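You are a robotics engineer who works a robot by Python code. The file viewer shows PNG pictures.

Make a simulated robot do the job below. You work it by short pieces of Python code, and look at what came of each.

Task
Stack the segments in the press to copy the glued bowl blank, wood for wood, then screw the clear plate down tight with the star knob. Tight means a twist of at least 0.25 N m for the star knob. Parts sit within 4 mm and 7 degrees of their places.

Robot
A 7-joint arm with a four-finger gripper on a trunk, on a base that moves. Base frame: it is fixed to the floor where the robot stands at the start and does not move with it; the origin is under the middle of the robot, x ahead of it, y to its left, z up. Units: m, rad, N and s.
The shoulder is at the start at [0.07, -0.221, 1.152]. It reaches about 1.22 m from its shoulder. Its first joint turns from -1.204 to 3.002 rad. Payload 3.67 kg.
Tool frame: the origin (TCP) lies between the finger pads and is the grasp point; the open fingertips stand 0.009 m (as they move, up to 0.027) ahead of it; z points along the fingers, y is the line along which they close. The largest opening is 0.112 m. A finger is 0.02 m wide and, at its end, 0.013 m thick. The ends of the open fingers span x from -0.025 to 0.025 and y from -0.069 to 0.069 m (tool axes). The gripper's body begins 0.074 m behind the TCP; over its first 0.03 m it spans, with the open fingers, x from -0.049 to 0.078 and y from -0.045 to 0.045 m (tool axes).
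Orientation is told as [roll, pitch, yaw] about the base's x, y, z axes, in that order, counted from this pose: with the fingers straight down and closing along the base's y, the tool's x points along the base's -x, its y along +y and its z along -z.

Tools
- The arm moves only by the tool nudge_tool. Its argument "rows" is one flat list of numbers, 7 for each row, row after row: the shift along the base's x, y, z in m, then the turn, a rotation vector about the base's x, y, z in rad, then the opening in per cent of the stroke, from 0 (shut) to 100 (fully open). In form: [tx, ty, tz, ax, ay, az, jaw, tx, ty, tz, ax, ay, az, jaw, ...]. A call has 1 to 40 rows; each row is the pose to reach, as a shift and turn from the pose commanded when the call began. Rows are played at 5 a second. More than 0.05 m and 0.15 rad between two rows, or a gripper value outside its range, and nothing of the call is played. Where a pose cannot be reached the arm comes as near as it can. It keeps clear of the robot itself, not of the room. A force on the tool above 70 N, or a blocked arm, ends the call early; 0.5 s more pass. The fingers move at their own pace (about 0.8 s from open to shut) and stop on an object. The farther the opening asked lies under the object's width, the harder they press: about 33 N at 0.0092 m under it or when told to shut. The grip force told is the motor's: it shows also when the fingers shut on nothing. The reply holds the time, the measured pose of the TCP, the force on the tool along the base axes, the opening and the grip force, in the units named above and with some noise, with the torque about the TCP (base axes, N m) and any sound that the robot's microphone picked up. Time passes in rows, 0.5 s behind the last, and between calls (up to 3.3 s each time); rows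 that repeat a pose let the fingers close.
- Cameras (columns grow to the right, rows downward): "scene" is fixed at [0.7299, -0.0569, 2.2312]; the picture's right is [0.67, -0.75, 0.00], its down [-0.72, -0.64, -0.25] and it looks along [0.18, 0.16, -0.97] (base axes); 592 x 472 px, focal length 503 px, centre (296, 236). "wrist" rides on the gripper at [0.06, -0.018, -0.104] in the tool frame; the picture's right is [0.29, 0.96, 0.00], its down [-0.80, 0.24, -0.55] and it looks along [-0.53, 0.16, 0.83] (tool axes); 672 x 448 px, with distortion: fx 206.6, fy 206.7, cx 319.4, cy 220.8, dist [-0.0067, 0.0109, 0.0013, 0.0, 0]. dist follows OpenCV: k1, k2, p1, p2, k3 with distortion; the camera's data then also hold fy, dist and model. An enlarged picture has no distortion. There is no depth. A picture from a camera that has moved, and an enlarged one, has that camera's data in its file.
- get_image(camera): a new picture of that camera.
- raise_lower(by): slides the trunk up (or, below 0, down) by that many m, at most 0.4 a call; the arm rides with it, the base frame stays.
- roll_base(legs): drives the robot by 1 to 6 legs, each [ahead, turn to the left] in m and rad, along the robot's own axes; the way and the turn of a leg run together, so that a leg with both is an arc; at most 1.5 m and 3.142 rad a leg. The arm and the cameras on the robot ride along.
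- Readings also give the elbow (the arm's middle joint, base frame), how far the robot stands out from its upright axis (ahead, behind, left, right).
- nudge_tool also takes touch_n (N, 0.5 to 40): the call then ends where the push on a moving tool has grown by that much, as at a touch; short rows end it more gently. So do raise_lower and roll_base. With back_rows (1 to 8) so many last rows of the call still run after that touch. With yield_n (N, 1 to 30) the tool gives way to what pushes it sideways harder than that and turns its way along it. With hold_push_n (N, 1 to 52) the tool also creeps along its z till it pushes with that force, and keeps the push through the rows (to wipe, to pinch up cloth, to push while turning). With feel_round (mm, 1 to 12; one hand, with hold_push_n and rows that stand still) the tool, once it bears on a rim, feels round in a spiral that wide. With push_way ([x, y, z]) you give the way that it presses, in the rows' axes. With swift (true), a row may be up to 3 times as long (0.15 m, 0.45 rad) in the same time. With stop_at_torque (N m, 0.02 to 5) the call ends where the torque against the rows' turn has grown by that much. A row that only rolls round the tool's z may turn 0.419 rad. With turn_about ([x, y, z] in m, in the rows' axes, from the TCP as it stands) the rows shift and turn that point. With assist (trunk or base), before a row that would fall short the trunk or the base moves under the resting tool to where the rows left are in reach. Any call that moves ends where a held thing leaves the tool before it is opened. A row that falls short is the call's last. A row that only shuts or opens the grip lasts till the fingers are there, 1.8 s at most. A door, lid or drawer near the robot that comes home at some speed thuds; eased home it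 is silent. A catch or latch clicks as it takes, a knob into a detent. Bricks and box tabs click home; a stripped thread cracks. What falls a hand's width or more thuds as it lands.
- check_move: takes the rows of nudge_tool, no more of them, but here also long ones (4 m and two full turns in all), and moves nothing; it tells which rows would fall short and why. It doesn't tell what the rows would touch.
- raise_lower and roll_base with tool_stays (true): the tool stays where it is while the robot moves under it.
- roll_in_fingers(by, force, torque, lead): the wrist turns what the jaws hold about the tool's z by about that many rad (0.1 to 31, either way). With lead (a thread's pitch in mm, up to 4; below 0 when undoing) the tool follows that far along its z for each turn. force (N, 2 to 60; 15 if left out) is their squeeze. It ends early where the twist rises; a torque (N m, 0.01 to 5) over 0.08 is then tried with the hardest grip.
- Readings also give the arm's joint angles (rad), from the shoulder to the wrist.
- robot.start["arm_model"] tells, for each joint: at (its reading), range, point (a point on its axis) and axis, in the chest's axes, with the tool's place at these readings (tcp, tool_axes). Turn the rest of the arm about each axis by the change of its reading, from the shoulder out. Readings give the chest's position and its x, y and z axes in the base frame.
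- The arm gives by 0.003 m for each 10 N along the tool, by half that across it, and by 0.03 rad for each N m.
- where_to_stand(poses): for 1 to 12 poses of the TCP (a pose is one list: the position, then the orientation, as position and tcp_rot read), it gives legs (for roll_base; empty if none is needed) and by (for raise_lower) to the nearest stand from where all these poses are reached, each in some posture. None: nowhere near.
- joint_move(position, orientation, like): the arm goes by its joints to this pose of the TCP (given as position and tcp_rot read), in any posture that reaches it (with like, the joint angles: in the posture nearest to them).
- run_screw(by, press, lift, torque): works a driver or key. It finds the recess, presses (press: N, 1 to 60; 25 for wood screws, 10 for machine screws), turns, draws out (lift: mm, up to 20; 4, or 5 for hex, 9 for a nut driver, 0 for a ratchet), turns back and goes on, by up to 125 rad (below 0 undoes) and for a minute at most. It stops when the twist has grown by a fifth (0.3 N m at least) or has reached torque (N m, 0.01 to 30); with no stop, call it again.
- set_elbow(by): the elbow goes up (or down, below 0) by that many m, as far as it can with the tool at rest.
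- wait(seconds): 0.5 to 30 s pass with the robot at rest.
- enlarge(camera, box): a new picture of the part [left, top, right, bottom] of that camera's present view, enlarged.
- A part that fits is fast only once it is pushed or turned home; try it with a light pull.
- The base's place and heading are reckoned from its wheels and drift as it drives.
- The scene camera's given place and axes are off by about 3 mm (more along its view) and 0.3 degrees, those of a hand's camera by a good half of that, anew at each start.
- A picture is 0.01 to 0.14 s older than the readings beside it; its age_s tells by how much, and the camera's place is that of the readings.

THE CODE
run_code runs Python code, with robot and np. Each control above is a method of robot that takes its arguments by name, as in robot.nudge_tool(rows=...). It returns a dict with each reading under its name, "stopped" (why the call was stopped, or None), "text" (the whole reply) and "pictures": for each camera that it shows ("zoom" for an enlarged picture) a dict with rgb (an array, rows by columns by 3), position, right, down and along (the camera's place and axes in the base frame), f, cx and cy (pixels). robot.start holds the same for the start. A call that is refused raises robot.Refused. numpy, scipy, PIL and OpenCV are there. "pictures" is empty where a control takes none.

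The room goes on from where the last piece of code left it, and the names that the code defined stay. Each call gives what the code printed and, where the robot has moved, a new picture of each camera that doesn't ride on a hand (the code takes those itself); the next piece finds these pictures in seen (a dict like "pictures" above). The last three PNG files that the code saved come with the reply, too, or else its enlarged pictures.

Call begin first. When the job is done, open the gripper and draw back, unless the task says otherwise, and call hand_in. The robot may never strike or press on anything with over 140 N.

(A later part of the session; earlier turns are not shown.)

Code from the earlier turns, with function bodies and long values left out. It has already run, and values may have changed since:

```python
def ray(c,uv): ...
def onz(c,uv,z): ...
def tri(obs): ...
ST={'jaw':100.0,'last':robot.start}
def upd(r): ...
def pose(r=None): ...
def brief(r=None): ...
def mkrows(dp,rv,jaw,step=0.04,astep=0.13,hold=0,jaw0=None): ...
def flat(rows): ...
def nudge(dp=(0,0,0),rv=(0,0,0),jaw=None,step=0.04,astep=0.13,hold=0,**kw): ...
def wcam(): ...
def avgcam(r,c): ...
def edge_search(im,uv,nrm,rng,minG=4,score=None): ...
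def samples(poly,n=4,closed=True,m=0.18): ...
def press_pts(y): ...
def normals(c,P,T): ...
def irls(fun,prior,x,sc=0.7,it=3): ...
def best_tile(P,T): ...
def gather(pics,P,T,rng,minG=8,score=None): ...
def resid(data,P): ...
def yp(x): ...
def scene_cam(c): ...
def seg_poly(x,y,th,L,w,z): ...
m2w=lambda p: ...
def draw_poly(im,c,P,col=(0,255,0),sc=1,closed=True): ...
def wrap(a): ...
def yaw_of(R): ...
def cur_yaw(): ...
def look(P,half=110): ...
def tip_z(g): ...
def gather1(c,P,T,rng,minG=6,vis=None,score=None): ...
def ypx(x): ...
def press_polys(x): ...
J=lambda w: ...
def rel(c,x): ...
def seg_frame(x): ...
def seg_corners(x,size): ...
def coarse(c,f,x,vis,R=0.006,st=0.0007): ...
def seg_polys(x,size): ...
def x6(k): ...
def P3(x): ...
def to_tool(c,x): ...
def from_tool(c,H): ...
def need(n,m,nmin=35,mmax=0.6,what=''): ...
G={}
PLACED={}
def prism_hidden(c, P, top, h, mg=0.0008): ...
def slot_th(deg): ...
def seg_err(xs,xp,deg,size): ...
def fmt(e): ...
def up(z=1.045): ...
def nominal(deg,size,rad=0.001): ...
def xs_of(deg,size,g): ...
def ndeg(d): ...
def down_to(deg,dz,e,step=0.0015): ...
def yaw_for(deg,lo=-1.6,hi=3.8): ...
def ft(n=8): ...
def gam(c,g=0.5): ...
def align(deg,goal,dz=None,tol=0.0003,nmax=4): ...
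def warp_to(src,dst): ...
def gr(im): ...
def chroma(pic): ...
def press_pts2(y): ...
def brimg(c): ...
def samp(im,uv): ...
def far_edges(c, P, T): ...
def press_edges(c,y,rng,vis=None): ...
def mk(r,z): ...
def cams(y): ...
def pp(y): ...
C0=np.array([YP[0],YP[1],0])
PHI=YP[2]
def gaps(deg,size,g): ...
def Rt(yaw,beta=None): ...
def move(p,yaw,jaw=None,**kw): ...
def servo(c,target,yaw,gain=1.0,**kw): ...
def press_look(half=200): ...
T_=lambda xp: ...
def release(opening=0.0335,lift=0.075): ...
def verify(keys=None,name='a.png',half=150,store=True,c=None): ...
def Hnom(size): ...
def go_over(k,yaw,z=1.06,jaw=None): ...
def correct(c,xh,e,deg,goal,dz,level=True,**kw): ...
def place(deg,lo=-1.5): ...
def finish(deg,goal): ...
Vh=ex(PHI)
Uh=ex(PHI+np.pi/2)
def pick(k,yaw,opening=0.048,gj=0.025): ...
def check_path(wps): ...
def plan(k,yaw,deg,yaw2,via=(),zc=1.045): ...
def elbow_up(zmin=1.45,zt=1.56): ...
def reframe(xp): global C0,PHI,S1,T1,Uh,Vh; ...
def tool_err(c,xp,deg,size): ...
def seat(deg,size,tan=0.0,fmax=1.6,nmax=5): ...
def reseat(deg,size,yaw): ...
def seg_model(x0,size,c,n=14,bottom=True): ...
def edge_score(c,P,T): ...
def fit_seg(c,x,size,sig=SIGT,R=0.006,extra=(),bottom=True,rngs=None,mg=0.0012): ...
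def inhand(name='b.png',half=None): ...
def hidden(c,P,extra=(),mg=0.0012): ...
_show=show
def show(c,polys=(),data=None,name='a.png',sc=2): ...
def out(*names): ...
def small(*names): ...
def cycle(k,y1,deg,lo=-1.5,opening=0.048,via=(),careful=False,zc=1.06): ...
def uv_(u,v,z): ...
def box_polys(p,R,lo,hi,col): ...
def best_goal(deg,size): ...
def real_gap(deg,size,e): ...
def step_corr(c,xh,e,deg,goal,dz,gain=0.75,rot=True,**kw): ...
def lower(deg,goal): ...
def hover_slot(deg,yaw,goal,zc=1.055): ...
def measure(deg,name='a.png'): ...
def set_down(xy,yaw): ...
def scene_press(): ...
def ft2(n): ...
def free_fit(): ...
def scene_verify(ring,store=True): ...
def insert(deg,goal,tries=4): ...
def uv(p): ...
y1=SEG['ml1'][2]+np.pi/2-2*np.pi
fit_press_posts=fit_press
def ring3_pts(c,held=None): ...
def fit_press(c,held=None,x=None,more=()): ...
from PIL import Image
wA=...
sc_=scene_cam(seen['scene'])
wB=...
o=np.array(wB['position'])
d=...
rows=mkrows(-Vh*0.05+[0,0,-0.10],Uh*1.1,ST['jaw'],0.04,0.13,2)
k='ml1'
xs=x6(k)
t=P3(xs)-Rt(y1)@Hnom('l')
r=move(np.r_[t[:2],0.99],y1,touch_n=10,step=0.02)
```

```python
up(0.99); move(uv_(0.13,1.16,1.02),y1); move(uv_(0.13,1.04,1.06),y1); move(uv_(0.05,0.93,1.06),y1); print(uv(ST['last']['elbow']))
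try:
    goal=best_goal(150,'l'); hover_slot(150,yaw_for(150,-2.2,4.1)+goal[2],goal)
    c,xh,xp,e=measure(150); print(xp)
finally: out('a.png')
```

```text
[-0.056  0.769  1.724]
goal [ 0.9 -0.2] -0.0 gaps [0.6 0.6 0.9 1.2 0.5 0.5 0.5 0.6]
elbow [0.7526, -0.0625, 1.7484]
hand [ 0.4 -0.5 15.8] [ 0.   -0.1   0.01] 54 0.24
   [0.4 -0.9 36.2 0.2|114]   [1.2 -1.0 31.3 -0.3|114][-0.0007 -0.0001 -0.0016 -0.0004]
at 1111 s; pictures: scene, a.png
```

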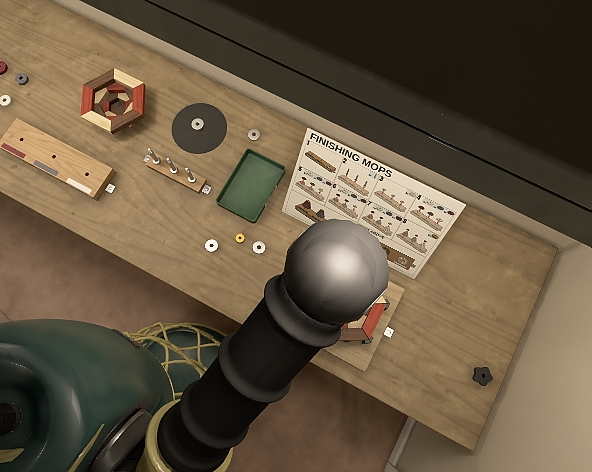

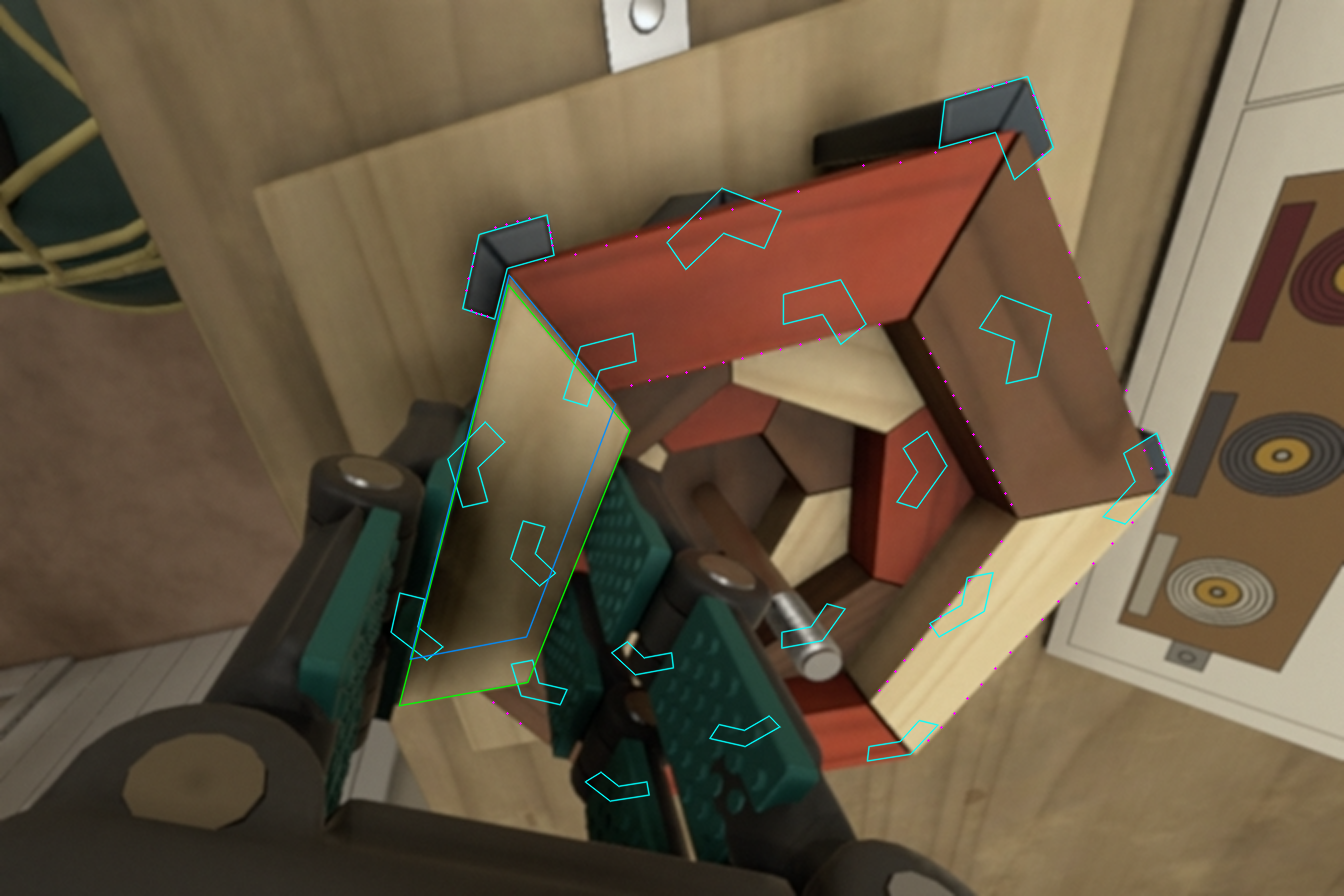

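```python
deg=150; g1=(0.0017,-0.0002,0.0)
try:
    c,xh,xp,e=measure(deg)
    while e[2]>0.0232:
        step_corr(c,xh,e,deg,g1,max(-0.0015 if e[2]<0.027 else -0.0035,0.0222-e[2])); c,xh,xp,e=measure(deg)
    print('gaps',(gaps(deg,'l',(e[0],e[1],e[3]))*1000).round(1))
    for i in range(2):
        if gaps(deg,'l',(e[0],e[1],e[3]))[4:].min()>0.0005: break
        step_corr(c,xh,e,deg,g1,-0.0002,0.5,False); c,xh,xp,e=measure(deg)
    for i in range(5):
        if e[2]<0.018: break
        r=step_corr(c,xh,e,deg,g1,-0.0017,0.4,False,step=0.0009,touch_n=4.5); c,xh,xp,e=measure(deg); print(r['stopped'],r.get('mean force'),(gaps(deg,'l',(e[0],e[1],e[3]))*1000).round(1))
        if r['stopped'] or r.get('mean force',[0,0,0])[2]>2.2: print('touch',r['force']); break
finally: small('a.png')
```

```text
   [1.2 -1.0 31.4 -0.3|114]   [1.5 0.6 28.0 -0.3|116]   [1.5 -0.0 24.5 0.2|116]   [2.0 -0.4 23.0 0.2|114]gaps [-0.7 -0.3  0.1  0.9  1.1  1.2  1.1  1. ]
   [1.8 -0.1 21.6 0.2|116]None [-0.09, -0.03, -0.45] [-0.4 -0.1  0.5  0.8  0.8  0.9  1.1  1.1]
   [1.5 -0.1 19.5 0.2|115]None [0.01, 0.08, -0.49] [-0.2  0.2  0.6  0.9  0.6  0.7  1.1  1. ]
   [2.1 -0.2 18.0 0.2|117]None [0.05, 0.26, -0.12] [-0.8 -0.4  0.3  0.6  1.   1.1  1.3  1.2]
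   [2.0 -0.3 16.3 0.2|115]None [0.36, -0.68, -0.37] [-0.7 -0.3  0.2  0.8  1.1  1.2  1.1  1.1]
at 1117 s; pictures: scene, m.png
```

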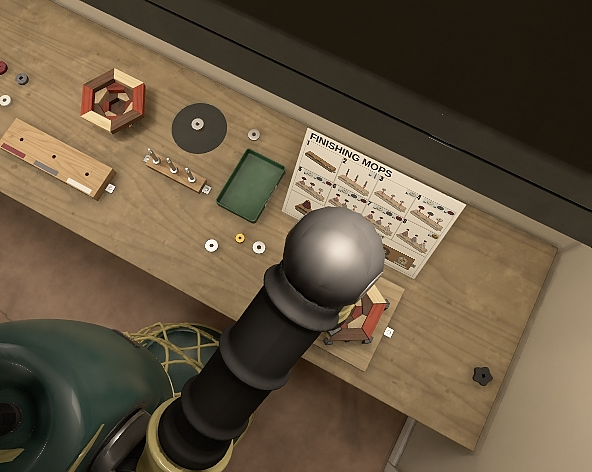

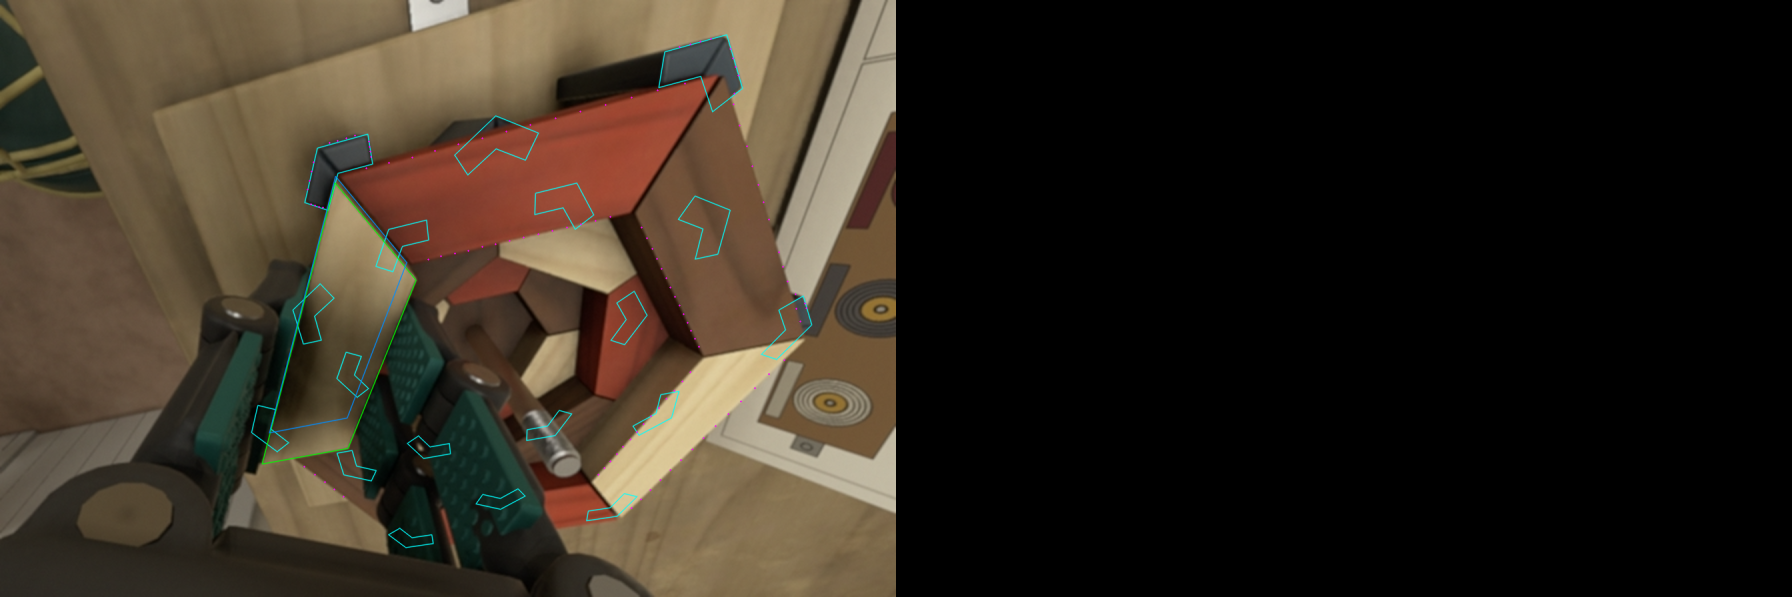

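```python
g2=(0.0007,-0.0002,0.0)
try:
    for i in range(3):
        r=step_corr(c,xh,e,deg,g2,-0.0006,0.6,False); c,xh,xp,e=measure(deg); g=gaps(deg,'l',(e[0],e[1],e[3])); print(r.get('mean force'),(g*1000).round(1))
        if g[:4].min()>0.00035: break
    for i in range(8):
        if e[2]<0.009: break
        r=step_corr(c,xh,e,deg,g2,-0.0017,0.4,False,step=0.0009,touch_n=4.5); c,xh,xp,e=measure(deg); print(r['stopped'],r.get('mean force'),(gaps(deg,'l',(e[0],e[1],e[3]))*1000).round(1))
        if r['stopped'] or r.get('mean force',[0,0,0])[2]>2.2: print('touch',r['force']); break
finally: small('a.png')
```

```text
[1.4 -0.2 15.7 0.2|115][0.35, 0.14, -0.09] [-0.1  0.2  0.6  1.   0.7  0.8  0.9  0.9]
   [0.4 -0.5 14.9 0.1|115][-0.34, -0.11, -0.55] [1.  1.3 0.9 1.8 0.5 0.5 0.1 0.1]
   [0.6 -0.6 13.3 0.2|118]None [0.08, 0.34, -0.4] [0.7 1.1 0.7 1.7 0.6 0.7 0.2 0.2]
   [0.4 -0.2 11.7 0.2|115]None [0.03, 0.13, -0.38] [0.9 1.2 1.  1.5 0.2 0.3 0.4 0.4]
   [0.8 -0.3 9.9 0.2|116]None [-0.13, 0.47, -0.56] [0.5 0.9 0.8 1.4 0.5 0.6 0.5 0.5]
   [1.6 0.3 8.1 0.2|115]None [0.07, 0.32, -0.45] [-0.2  0.1  0.9  0.5  0.4  0.5  1.4  1.4]
at 1123 s; pictures: scene, m.png
```

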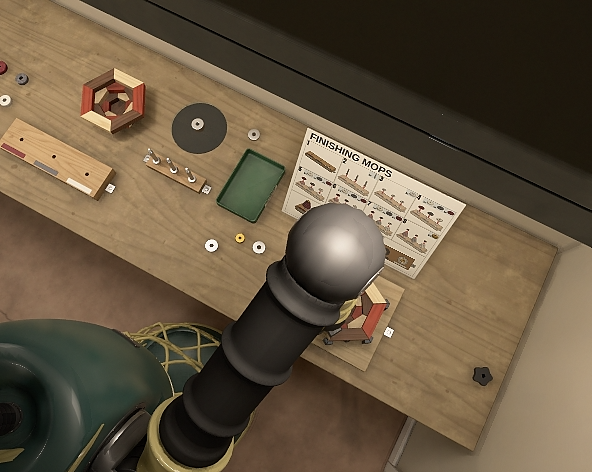

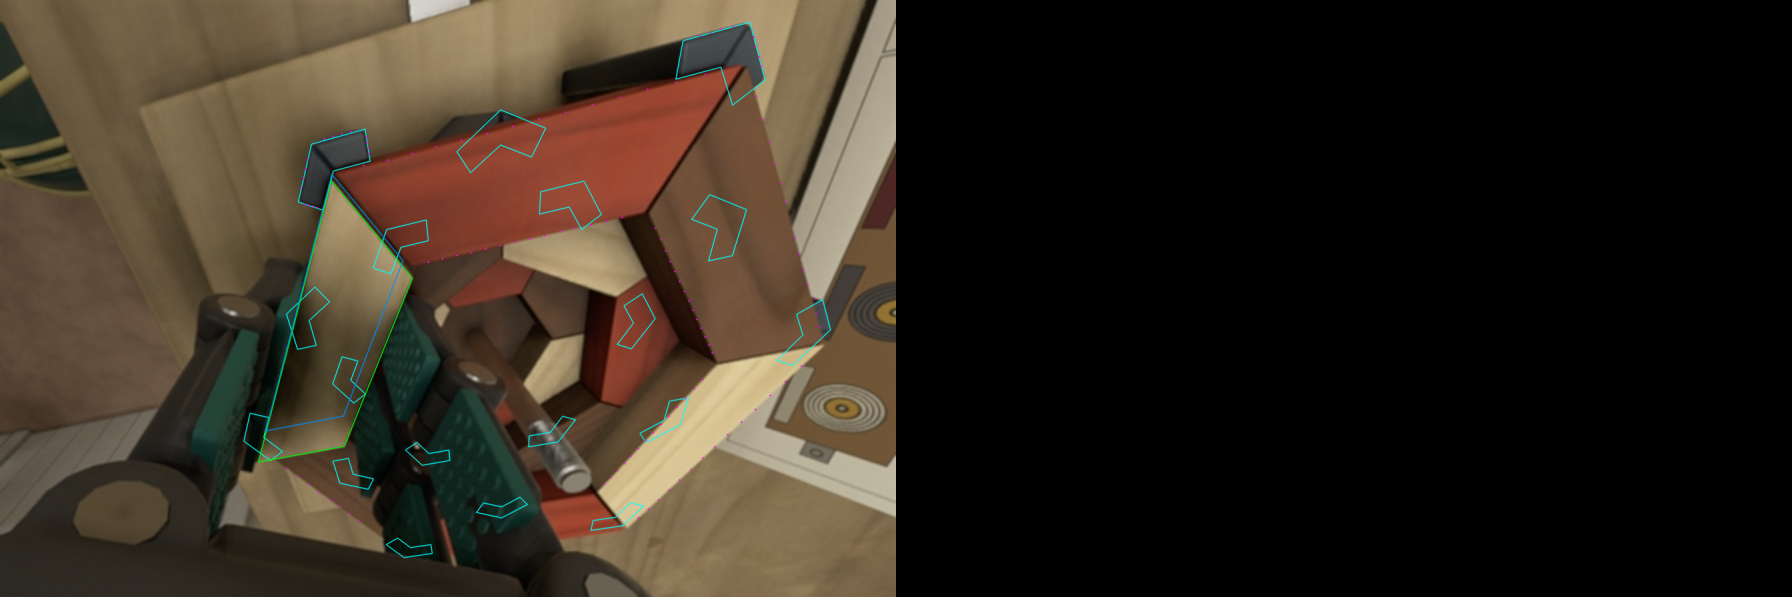

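```python
try:
    r=step_corr(c,xh,e,deg,(0.0009,-0.0002,0),0.003-e[2],0.5,False,step=0.002,touch_n=6); c,xh,xp,e=measure(deg); print(r['stopped'],r.get('mean force'))
    assert not r['stopped']
    r=nudge([0,0,-e[2]-0.002],step=0.0007,touch_n=3,hold=2); c,xh,xp,e=measure(deg); print(r['stopped'],r['force'])
    assert abs(e[2])<0.0025
    release(0.035)
    PLACED[(2,150)]=('ml1',xs_of(150,'l',(e[0],e[1],e[3])))
    verify([k for k in PLACED if k[0]==2],half=190,store=False)
finally: out('a.png')
```

```text
[0.0 -0.2 3.0 0.2|115]None [0.08, -0.5, -0.71]
   [0.9 -0.5 0.9 0.1|117]stopped in row 6: the force on the tool changed by as much as was asked; the commanded pose now lies on the row's line, as far along as the tool got [0.8, 0.2, 1.8]
released 0.0344 [0.08, 0.01, 0.32]
t 1129.9 p [0.8503, -0.0279, 1.0212] rot [0.005, -0.002, -1.852] F [0.8, 0.0, 0.0] T [0.0, -0.02, 0.01] w 0.0344 g 0.0 q [2.49, 0.14, -0.15, 2.43, -0.52, -0.05, 2.32] stop None
press [-0.2  0.6  0.1 -0.5] 149 0.21
  (2, 90) rl2 rad 1.5 tan 0.4 dz 0.1 mm, 0.1 deg [14, 14, 14, 14] 0.54
  (2, 30) wl1 rad 1.5 tan -0.1 dz 0.1 mm, -0.1 deg [13, 14, 14, 14] 0.51
  (2, -30) ml2 rad 1.5 tan 0.8 dz -0.0 mm, 0.0 deg [14, 14, 13, 0] 0.07
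  (2, -90) rl1 rad 1.4 tan -0.2 dz 0.0 mm, -0.2 deg [0, 0, 0, 0] 9
  (2, -150) wl2 rad 1.5 tan -0.8 dz -0.0 mm, 0.1 deg [8, 0, 4, 14] 0.18
  (2, 150) ml1 rad 0.6 tan -0.0 dz 0.1 mm, 0.3 deg [5, 14, 14, 14] 0.18
at 1130 s; pictures: scene, a.png
```

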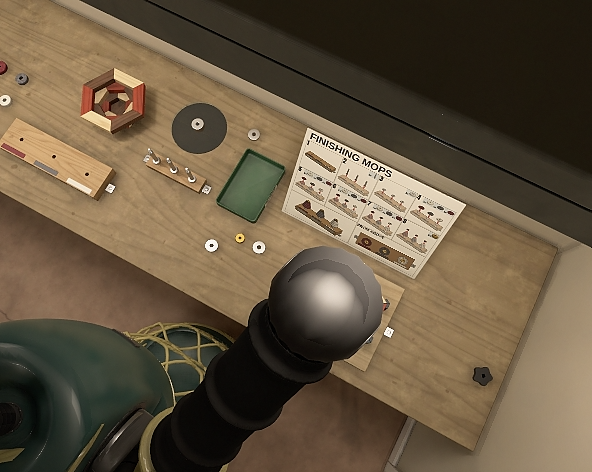

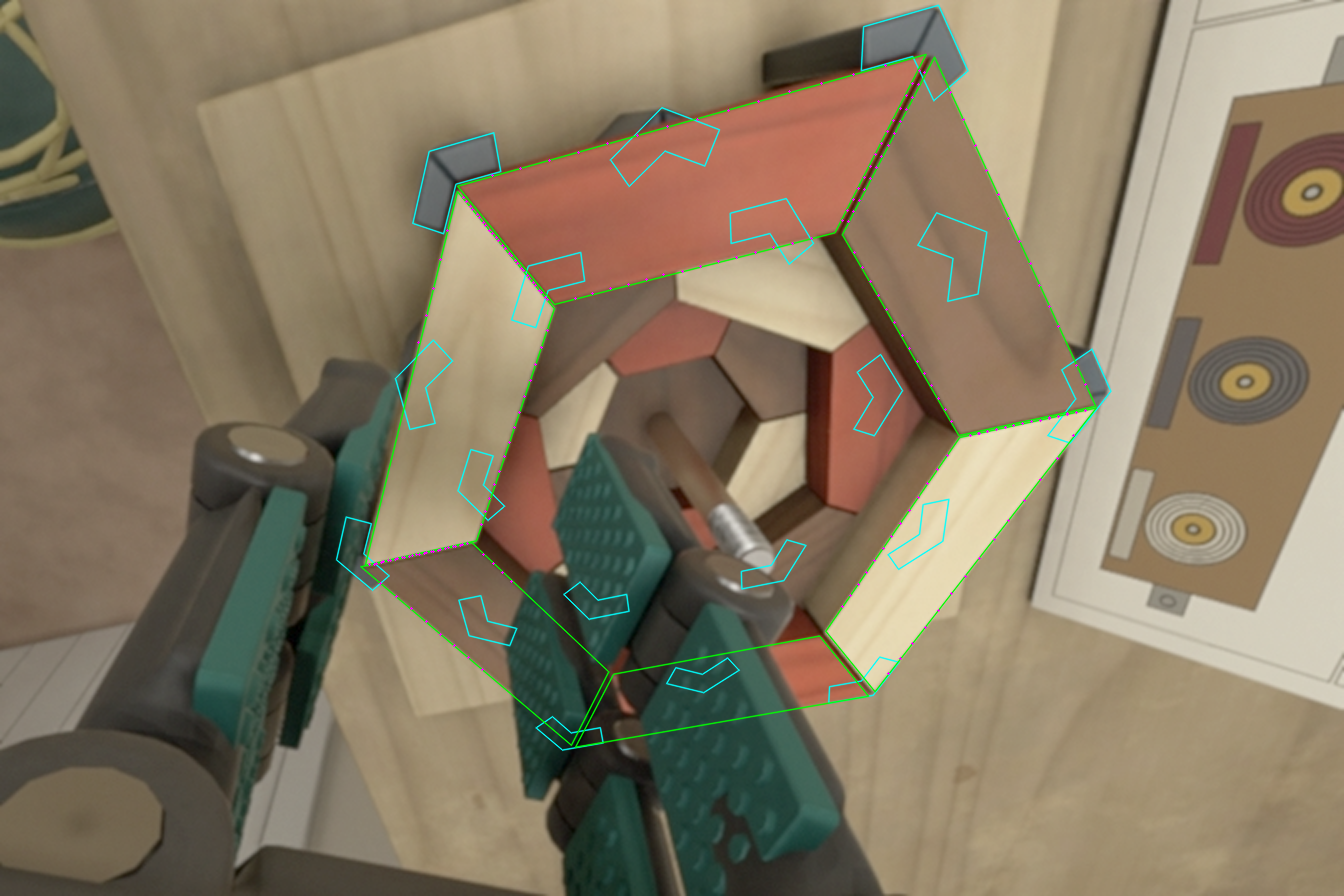

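```python
up(1.07); move(uv_(0.05,0.95,1.07),-1.2); move(uv_(0.17,1.04,1.07),-0.5); print(uv(ST['last']['elbow']),np.round(ST['last']['joint angles'],2))
for yaw in (-1.3,-0.5,0.25,1.0,1.8):
    check_path([([1.03,0.62,1.05],yaw,0),([1.03,0.62,0.87],yaw,0)])
a=robot.enlarge(camera='scene',box=[62,50,162,150])['pictures']['zoom']['rgb']
b=robot.enlarge(camera='scene',box=[296,253,396,353])['pictures']['zoom']['rgb']
d=robot.enlarge(camera='scene',box=[160,88,240,168])['pictures']['zoom']['rgb']
print(a.shape)
Image.fromarray(np.hstack([a,b,d])).save('s.png')
```

```text
[-0.093  0.845  1.642] [ 2.26 -0.07  0.65  1.8  -0.74 -0.7   1.76]
[1, 2] every row is in reach
[1, 2] every row is in reach
[1, 2] every row is in reach
[2, 3] every row is in reach
[3, 4] every row is in reach
(472, 592, 3)
at 1136 s; pictures: scene, s.png
```

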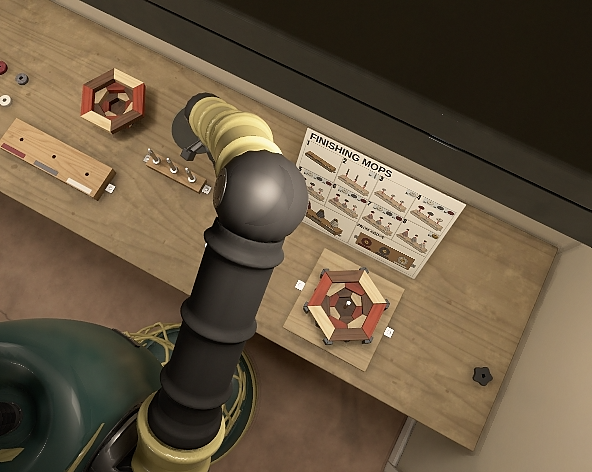

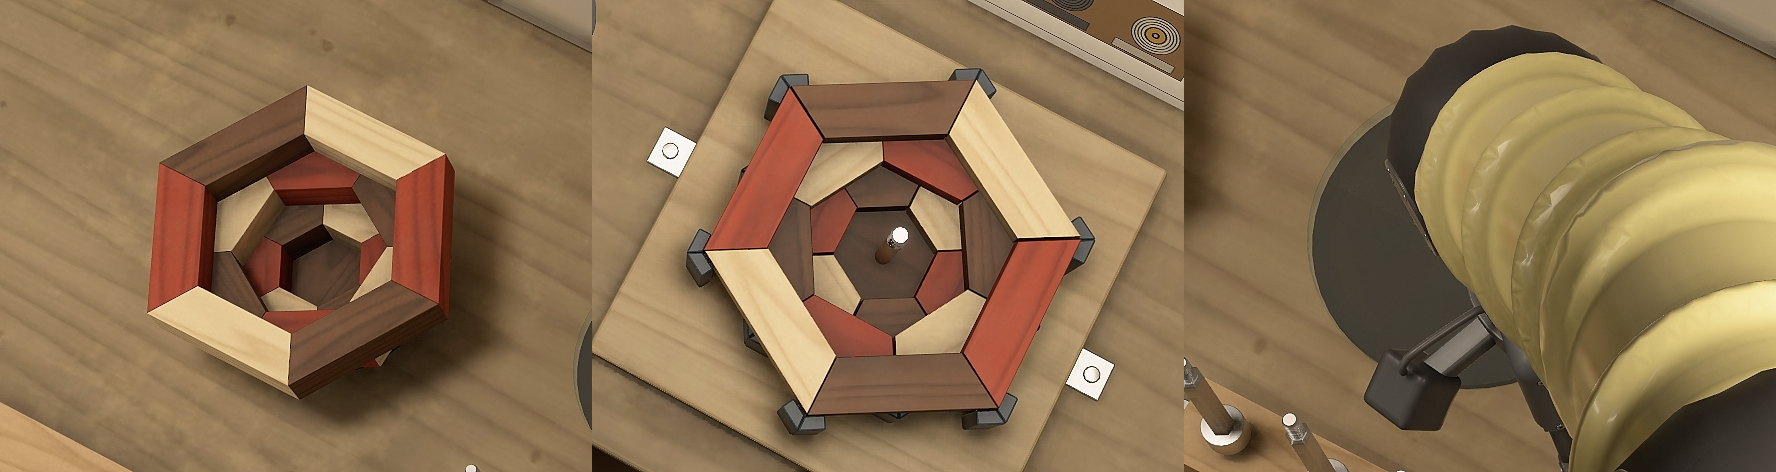

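```python
PL=np.array([1.03,0.62,0.855])
ST['beta']=0.0
move(uv_(0.22,1.10,1.04),PHI+np.pi/2-0.3,jaw=J(0.09)); print(uv(ST['last']['elbow']),np.round(ST['last']['joint angles'],2))
move(uv_(0.22,1.12,0.96),PHI+np.pi/2-0.3,touch_n=10,step=0.02)
cA=look(PL,130); Image.fromarray(cA['rgb']).save('a.png'); print(uv(cA['position']))
```

```text
[-0.156  0.916  1.5  ] [ 1.93  0.04  0.96  1.57 -1.14 -1.02 -0.08]
[0.156 1.119 1.062]
at 1143 s; pictures: scene, a.png
```

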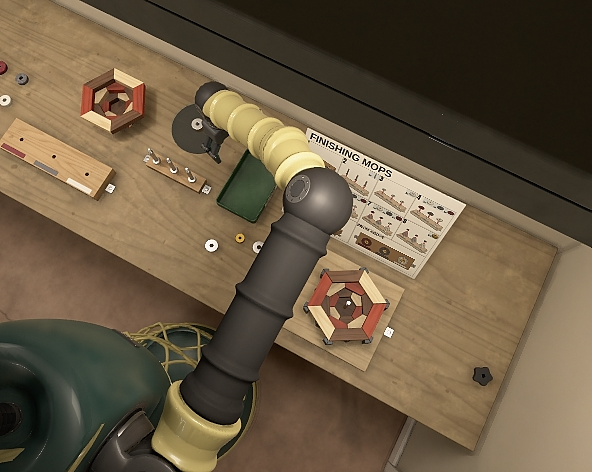

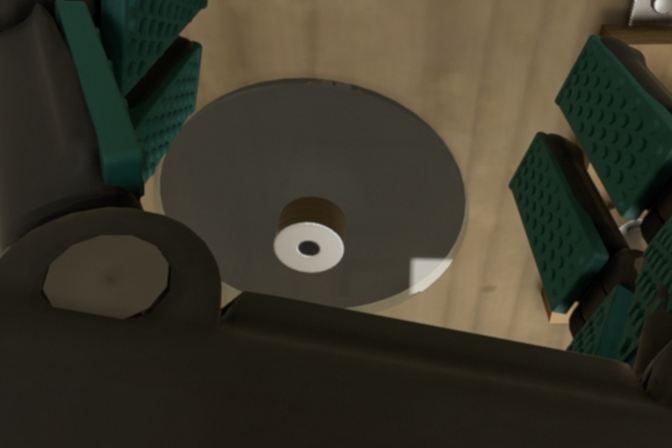

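```python
YW=PHI+np.pi/2-0.3
move(uv_(0.30,1.14,0.96),YW,touch_n=10,step=0.02); print(uv(ST['last']['elbow']))
cB=look(PL,130)
move(uv_(0.37,1.15,0.96),YW,touch_n=10,step=0.02); print(uv(ST['last']['elbow']),np.round(ST['last']['joint angles'],2))
cC=look(PL,130)
Image.fromarray(np.hstack([gam(cB,0.7)['rgb'],gam(cC,0.7)['rgb']])).resize((2016,672),Image.LANCZOS).save('a.png')
```

```text
[-0.067  0.935  1.418]
[-0.006  0.928  1.392] [ 1.73 -0.25  0.97  1.12 -1.12 -1.09 -0.15]
at 1151 s; pictures: scene
```

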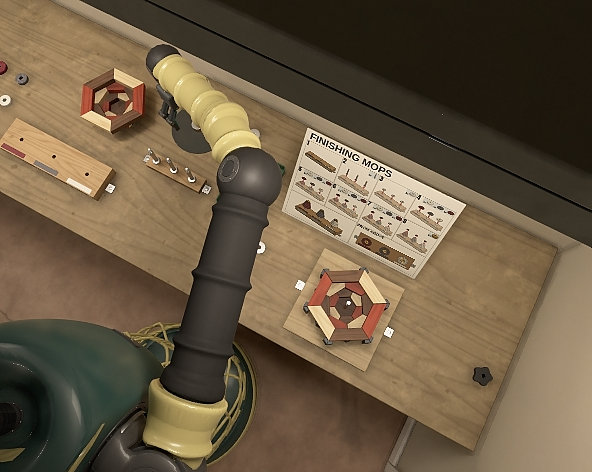

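```python
Image.fromarray(np.hstack([gam(cB,0.7)['rgb'],gam(cC,0.7)['rgb']])).resize((2016,672),Image.LANCZOS).save('p1.png')
```

```text
at 1151 s; pictures: none, as the robot has not moved
```

```python
_show(gam(cB,0.7),name='a.png'); _show(gam(cC,0.7),name='b.png')
```

```text
at 1151 s; pictures: a.png, b.png
```

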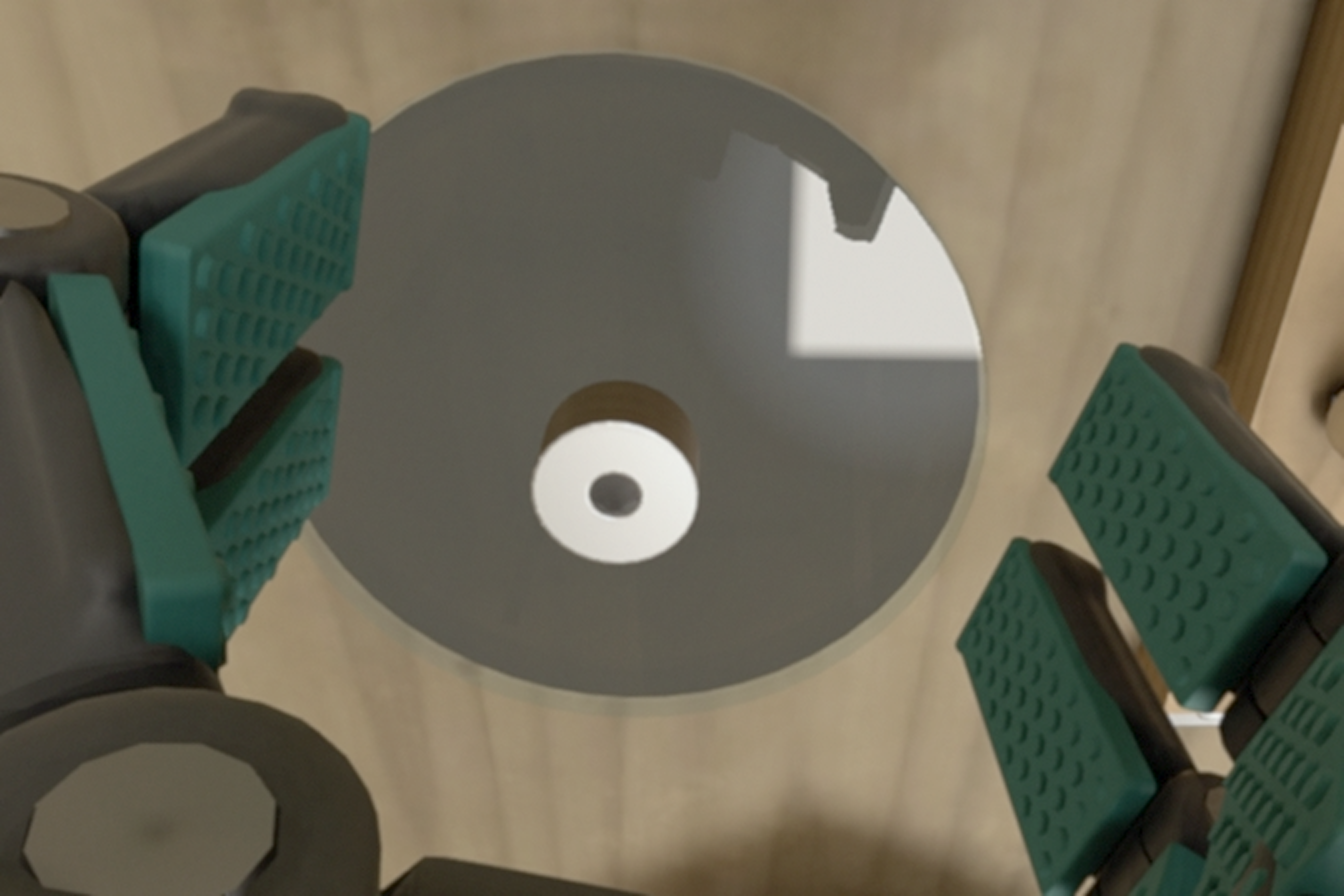

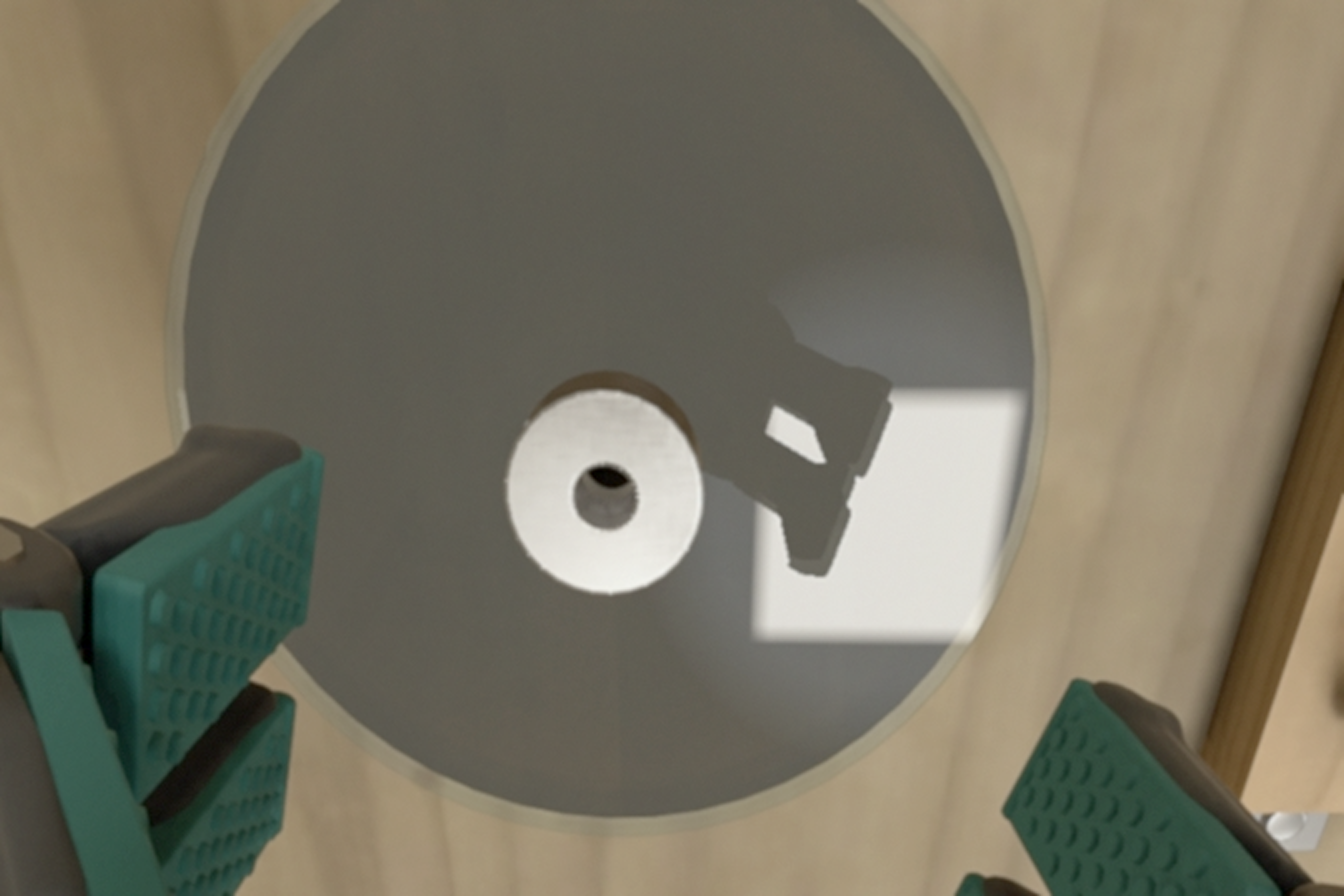

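```python
def circ(cen,r,n=48,a0=0,a1=2*np.pi,B=np.eye(3)):
    a=np.linspace(a0,a1,n,endpoint=False)
    return np.array(cen)+r*np.c_[np.cos(a),np.sin(a),0*a]@B.T, np.c_[-np.sin(a),np.cos(a),0*a]@B.T
Ph,res=tri([(cA,(308.5,248)),(cB,(307.3,247)),(cC,(302.5,248))]); print(Ph,res)
x=np.r_[Ph,0.017,0.0056]
def hubpts(x): 
    a,ta=circ(x[:3],x[3]); b,tb=circ(x[:3],x[4],24); return np.vstack([a,b]),np.vstack([ta,tb])
for rng in(6,4,2,2):
    P,T=hubpts(x); data=sum([gather1(c,P,T,rng,8) for c in(cA,cB,cC)],[])
    x,rr=irls(lambda x:resid(data,hubpts(x)[0]),lambda x:0*x,x)
print(x,len(rr),np.median(np.abs(rr)),uv(x[:3])); HUB=x.copy()
for c,px in((cA,(312,196.5)),(cB,(311,190)),(cC,(304,185.5))):
    d=ray(c,px)[0]; o=c['position']; ts=np.linspace(0.15,0.4,5000); Q=o+ts[:,None]*d; rad=np.linalg.norm(Q[:,:2]-x[:2],axis=1); i=np.argmax(rad<x[3]); print('foot z',Q[i,2])
zs=0.846
for c,pts in((cB,[(310,26),(494,200),(320,357),(200,318)]),(cC,[(83,170),(524,180),(320,417),(170,362),(470,40)])):
    print(np.linalg.norm(onz(c,pts,zs)[:,:2]-x[:2],axis=1))
for c,pts in((cB,[(310,26),(490,200),(320,348),(200,312)]),(cC,[(92,170),(516,180),(320,408),(176,356),(462,40)])):
    print(np.linalg.norm(onz(c,pts,0.84)[:,:2]-x[:2],axis=1))
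```

```text
[1.0394 0.6266 0.8681] [array([ 0.1, -0.2]), array([0.8, 0.4]), array([-1.1, -0.4])]
[1.0394 0.6269 0.8677 0.0177 0.0055] 216 0.44061378602209517 [0.356 1.16  0.868]
foot z 0.8483640095826728
foot z 0.8478174688732987
foot z 0.8494918003920323
[0.0845 0.0838 0.0843 0.0835]
[0.0838 0.0844 0.0845 0.0832 0.0828]
[0.0835 0.0833 0.0831 0.0852]
[0.0828 0.0831 0.0831 0.0822 0.082 ]
at 1151 s; pictures: none, as the robot has not moved
```

```python
RH,RI=0.0177,0.0055
def fit_hub(c,cen,B=np.eye(3),zsig=0.0003,name='a.png',rngs=(10,6,3,2,2),hole=True):
    sc=max(1,c['f']/700); x0=np.array(cen,float); x=x0.copy()
    def pts(x):
        a,ta=circ(x,RH,60,B=B)
        if not hole: return a,ta
        b,tb=circ(x,RI,24,B=B); return np.vstack([a,b]),np.vstack([ta,tb])
    for rng in rngs:
        P,T=pts(x); data=gather1(c,P,T,rng*sc,5,~hidden(c,P,(),0.0003))
        x,rr=irls(lambda x:resid(data,pts(x)[0])/sc,lambda x:(x-x0)/np.array([.01,.01,zsig]),x)
    show(c,[(circ(x,RH,B=B)[0],(0,255,0)),(circ(x,RI,B=B)[0],(0,255,0))],data,name)
    return x,len(rr),np.median(np.abs(rr))
try:
    h=HUB[:3].copy()
    r=move(h+[0,0,0.05],YW,jaw=J(0.056),step=0.015,touch_n=8); assert not r['stopped']
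    c=look(h,80); h,n,m=fit_hub(c,h); print(h,n,m,((c['tp']-h)*1000).round(1)); assert n>35 and m<0.8
    r=servo(c,h+[0,0,0.025],YW,step=0.008,touch_n=6); assert not r['stopped']
    c=look(h,90); h,n,m=fit_hub(c,h); print(h,n,m,((c['tp']-h)*1000).round(1)); assert n>35 and m<0.8
    r=servo(c,h+[0,0,0.0115],YW,gain=0.8,step=0.004,touch_n=6); assert not r['stopped']
    c=look(h,90); h,n,m=fit_hub(c,h); print(h,n,m,((c['tp']-h)*1000).round(1),(c['tR'].T@(h-c['tp'])*1000).round(1)); brief(); print(uv(ST['last']['elbow']))
finally: out('a.png')
```

```text
[1.0394 0.6273 0.8675] 59 0.5732631058625329 [-0.1  0.3 49.3]
[1.0393 0.6277 0.8671] 61 0.6989209530523034 [ 0.6 -0.9 26. ]
[1.04   0.6276 0.8668] 60 0.35341965037207124 [ 0.  -0.2 11.7] [-0.2  0.  11.7]
t 1156.0 p [1.0407, 0.6272, 0.8793] rot [-0.002, -0.001, 1.515] F [-0.5, -0.2, 0.7] T [0.01, -0.04, 0.0] w 0.0556 g 0.0 q [1.6, -0.27, 0.92, 1.03, -1.16, -1.03, -0.19] stop None
[0.003 0.932 1.333]
at 1156 s; pictures: scene, a.png
```

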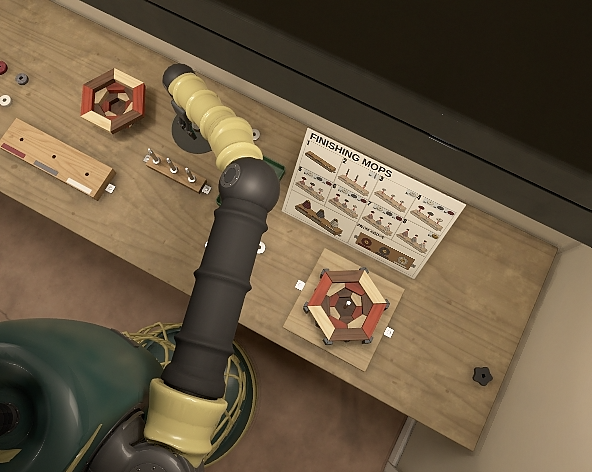

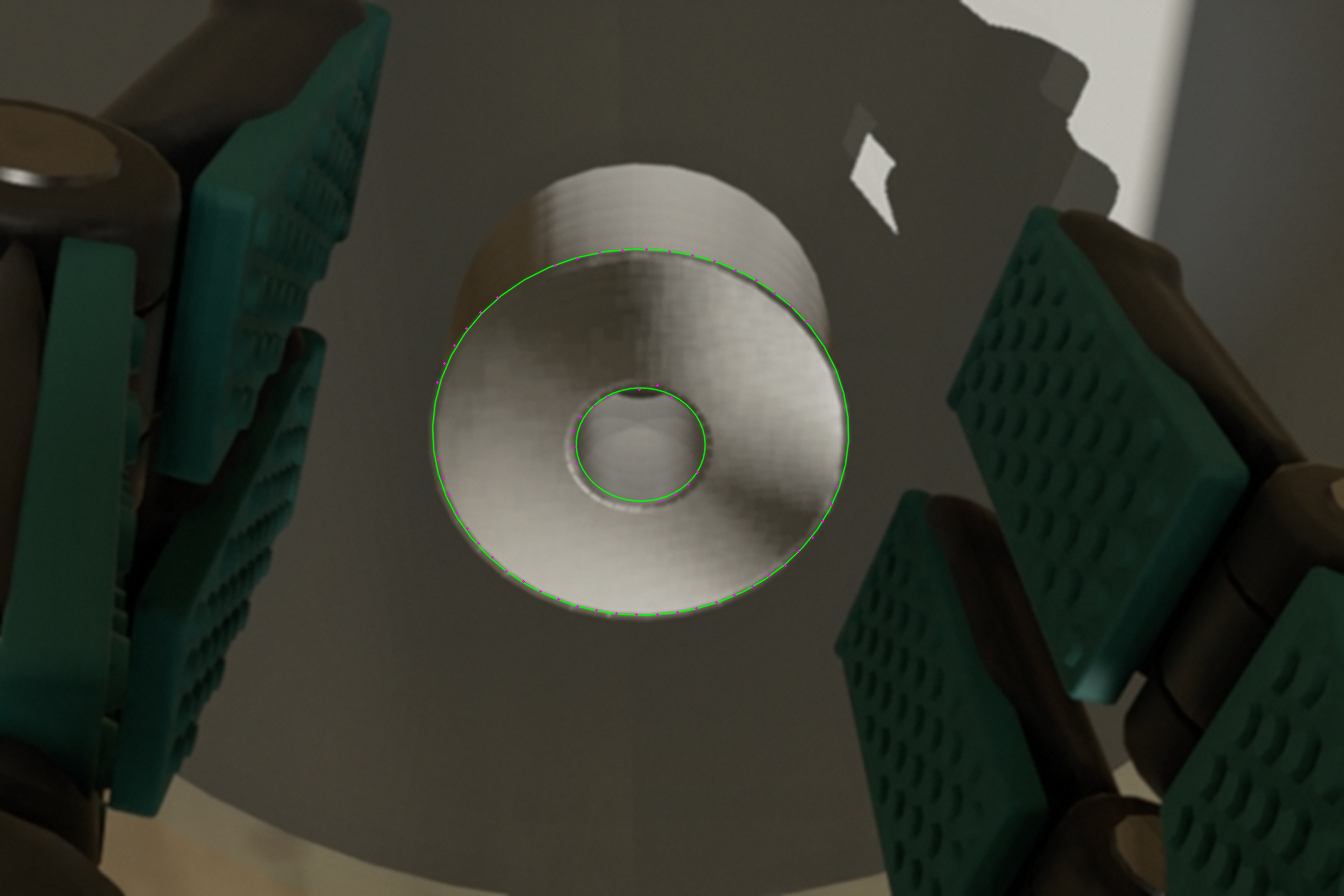

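```python
try:
    r=nudge(jaw=J(0.033),hold=2); brief()
    r=nudge(jaw=J(0.024),hold=3); brief()
    c=look(h,90); h,n,m=fit_hub(c,h); print(h,n,m,(c['tR'].T@(h-c['tp'])*1000).round(1))
    HH=c['tR'].T@(h-c['tp'])
    nudge([0,0,0.008],step=0.002,hold=0); r=nudge([0,0,0.025],step=0.008,hold=4); brief(); print(r.get('mean force'))
    p,R=pose(); c=look(p+R@HH,210); h,n,m=fit_hub(c,c['tp']+c['tR']@HH,rngs=(4,3,2)); print(h,n,m,(c['tR'].T@(h-c['tp'])*1000).round(1))
    show(gam(c,0.7),[(circ(h,RH)[0],(0,255,0)),(circ(h-[0,0,0.02],0.084,96)[0],(0,255,255)),(circ(h-[0,0,0.028],0.084,96)[0],(255,255,0))],None,'a.png')
finally: out('a.png')
```

```text
t 1157.0 p [1.0397, 0.6284, 0.8786] rot [0.001, -0.003, 1.517] F [-0.5, -0.2, 1.3] T [0.02, 0.04, 0.02] w 0.0337 g 1.7 q [1.6, -0.27, 0.92, 1.03, -1.16, -1.03, -0.2] stop None
t 1158.2 p [1.0398, 0.6283, 0.8785] rot [0.001, -0.003, 1.517] F [-0.6, -0.6, 0.7] T [-0.07, -0.27, -0.03] w 0.0337 g 31.2 q [1.6, -0.27, 0.92, 1.03, -1.16, -1.03, -0.2] stop None
[1.0401 0.6281 0.8666] 54 0.5737743065456711 [-0.3 -0.5 11.8]
t 1161.0 p [1.0391, 0.6278, 0.9108] rot [0.001, -0.003, 1.517] F [-0.7, 0.4, -2.6] T [0.0, 0.01, -0.02] w 0.0337 g 30.6 q [1.64, -0.25, 0.94, 1.06, -1.16, -1.06, -0.18] stop None
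[0.19, -0.08, -2.2]
[1.0397 0.6287 0.8986] 67 0.4365619846568728 [-0.5 -0.6 12. ]
at 1161 s; pictures: scene, a.png
```

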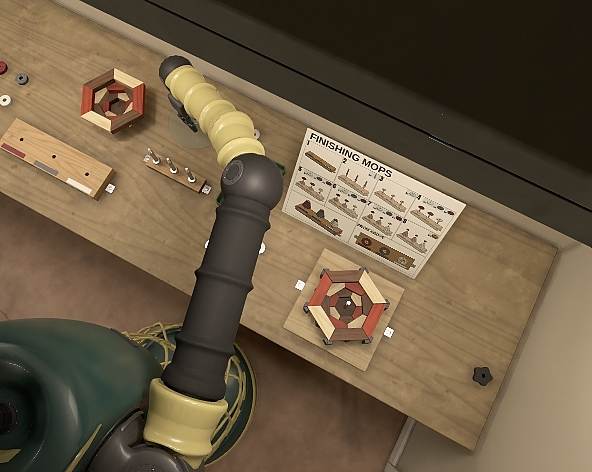

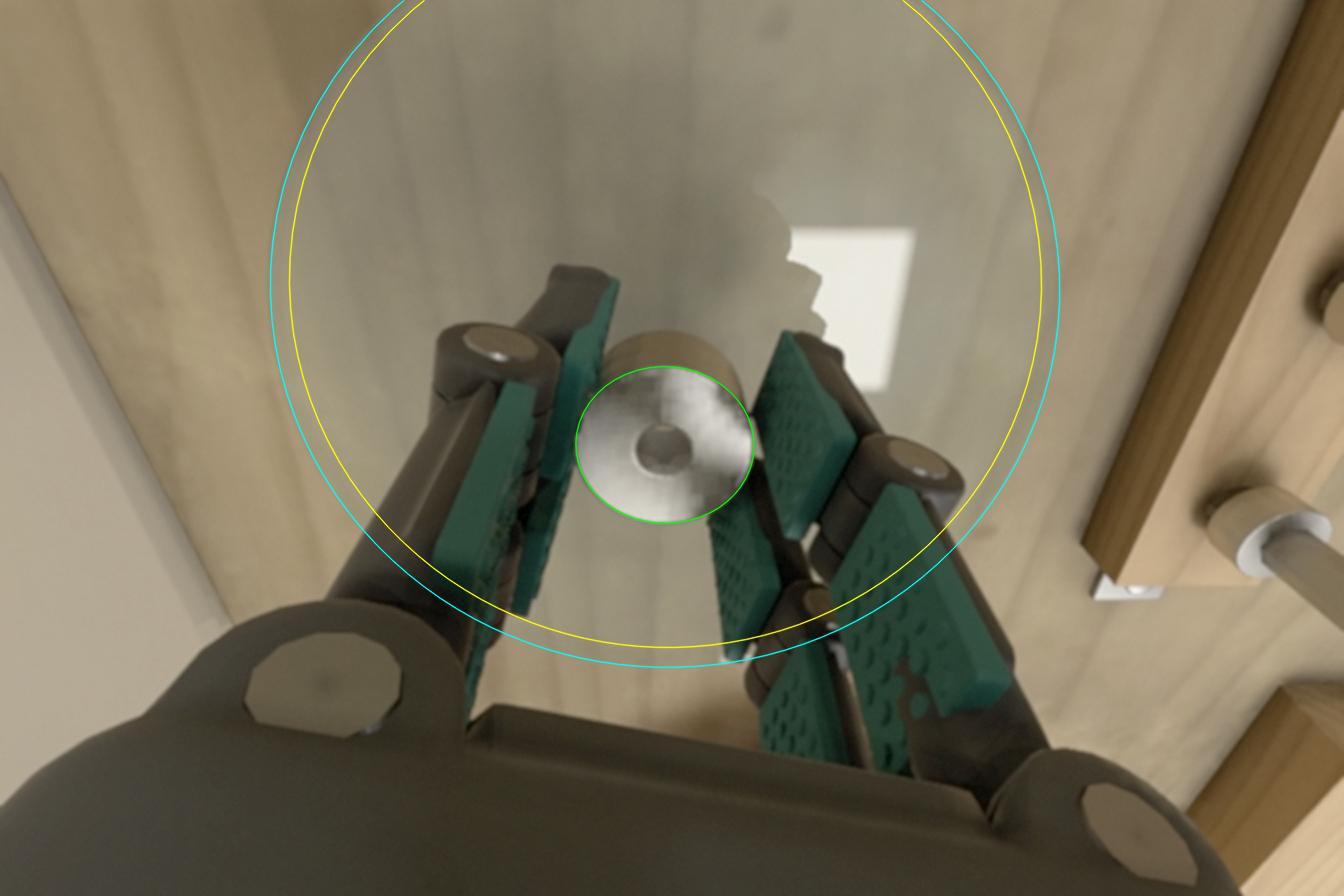

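```python
HH=np.array([-0.0005,-0.0006,0.012])
p,R=pose(); move([p[0],p[1],1.07],YW,step=0.025)
move(uv_(0.2,1.03,1.07),YW-0.3,step=0.03); print(uv(ST['last']['elbow']))
move(uv_(0.0,0.93,1.07),0.8,step=0.03); print(uv(ST['last']['elbow']))
YPL=0.6
t=C0-Rt(YPL)@HH; move([t[0],t[1],1.07],YPL,step=0.03); elbow_up(); print(uv(ST['last']['elbow']),np.round(ST['last']['joint angles'],2))
r=move([t[0]-0.0007,t[1],1.03],YPL,step=0.01,touch_n=5); brief()
p,R=pose(); c=look(p+R@HH,90); h,n,m=fit_hub(c,c['tp']+c['tR']@HH,rngs=(4,3,2),name='b.png'); print(h,n,m,(c['tR'].T@(h-c['tp'])*1000).round(1))
c=look(C0+[0,0,0.92]+R@[0.03,0,0],220); xp,n,m,data=fit_press(c); print(xp,n,m); print(fit_press_posts(c)[:3])
polys=press_polys(xp)[12:]+[(circ(h,RH)[0],(0,255,0)),(circ(h-[0,0,0.02],0.084,96)[0],(255,255,0)),(circ(C0+[xp[0],xp[1],0.971+xp[3]],0.005)[0],(255,0,0))]
show(gam(c,0.7),polys,data,'a.png'); out('a.png','b.png')
```

```text
[-0.173  0.89   1.564]
[-0.326  0.811  1.628]
[-0.525  0.615  1.6  ] [ 2.51  0.87  0.26  2.28 -1.4  -0.86  0.52]
t 1172.5 p [0.9212, -0.0494, 1.0293] rot [-0.002, -0.005, 0.599] F [-0.4, 0.6, -2.7] T [-0.02, 0.01, -0.02] w 0.0337 g 30.7 q [2.43, 0.86, 0.25, 2.27, -1.48, -0.8, 0.56] stop None
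[ 0.923  -0.0502  1.0177] 55 0.43186893878148247 [-0.4 -0.8 11.4]
[ 0.0002 -0.0003 -0.0012 -0.0001] 125 0.25167276578323855
(array([ 0.0001, -0.0002, -0.0012, -0.0001]), 29, np.float64(0.19505283838096885))
at 1172 s; pictures: scene, a.png, b.png
```

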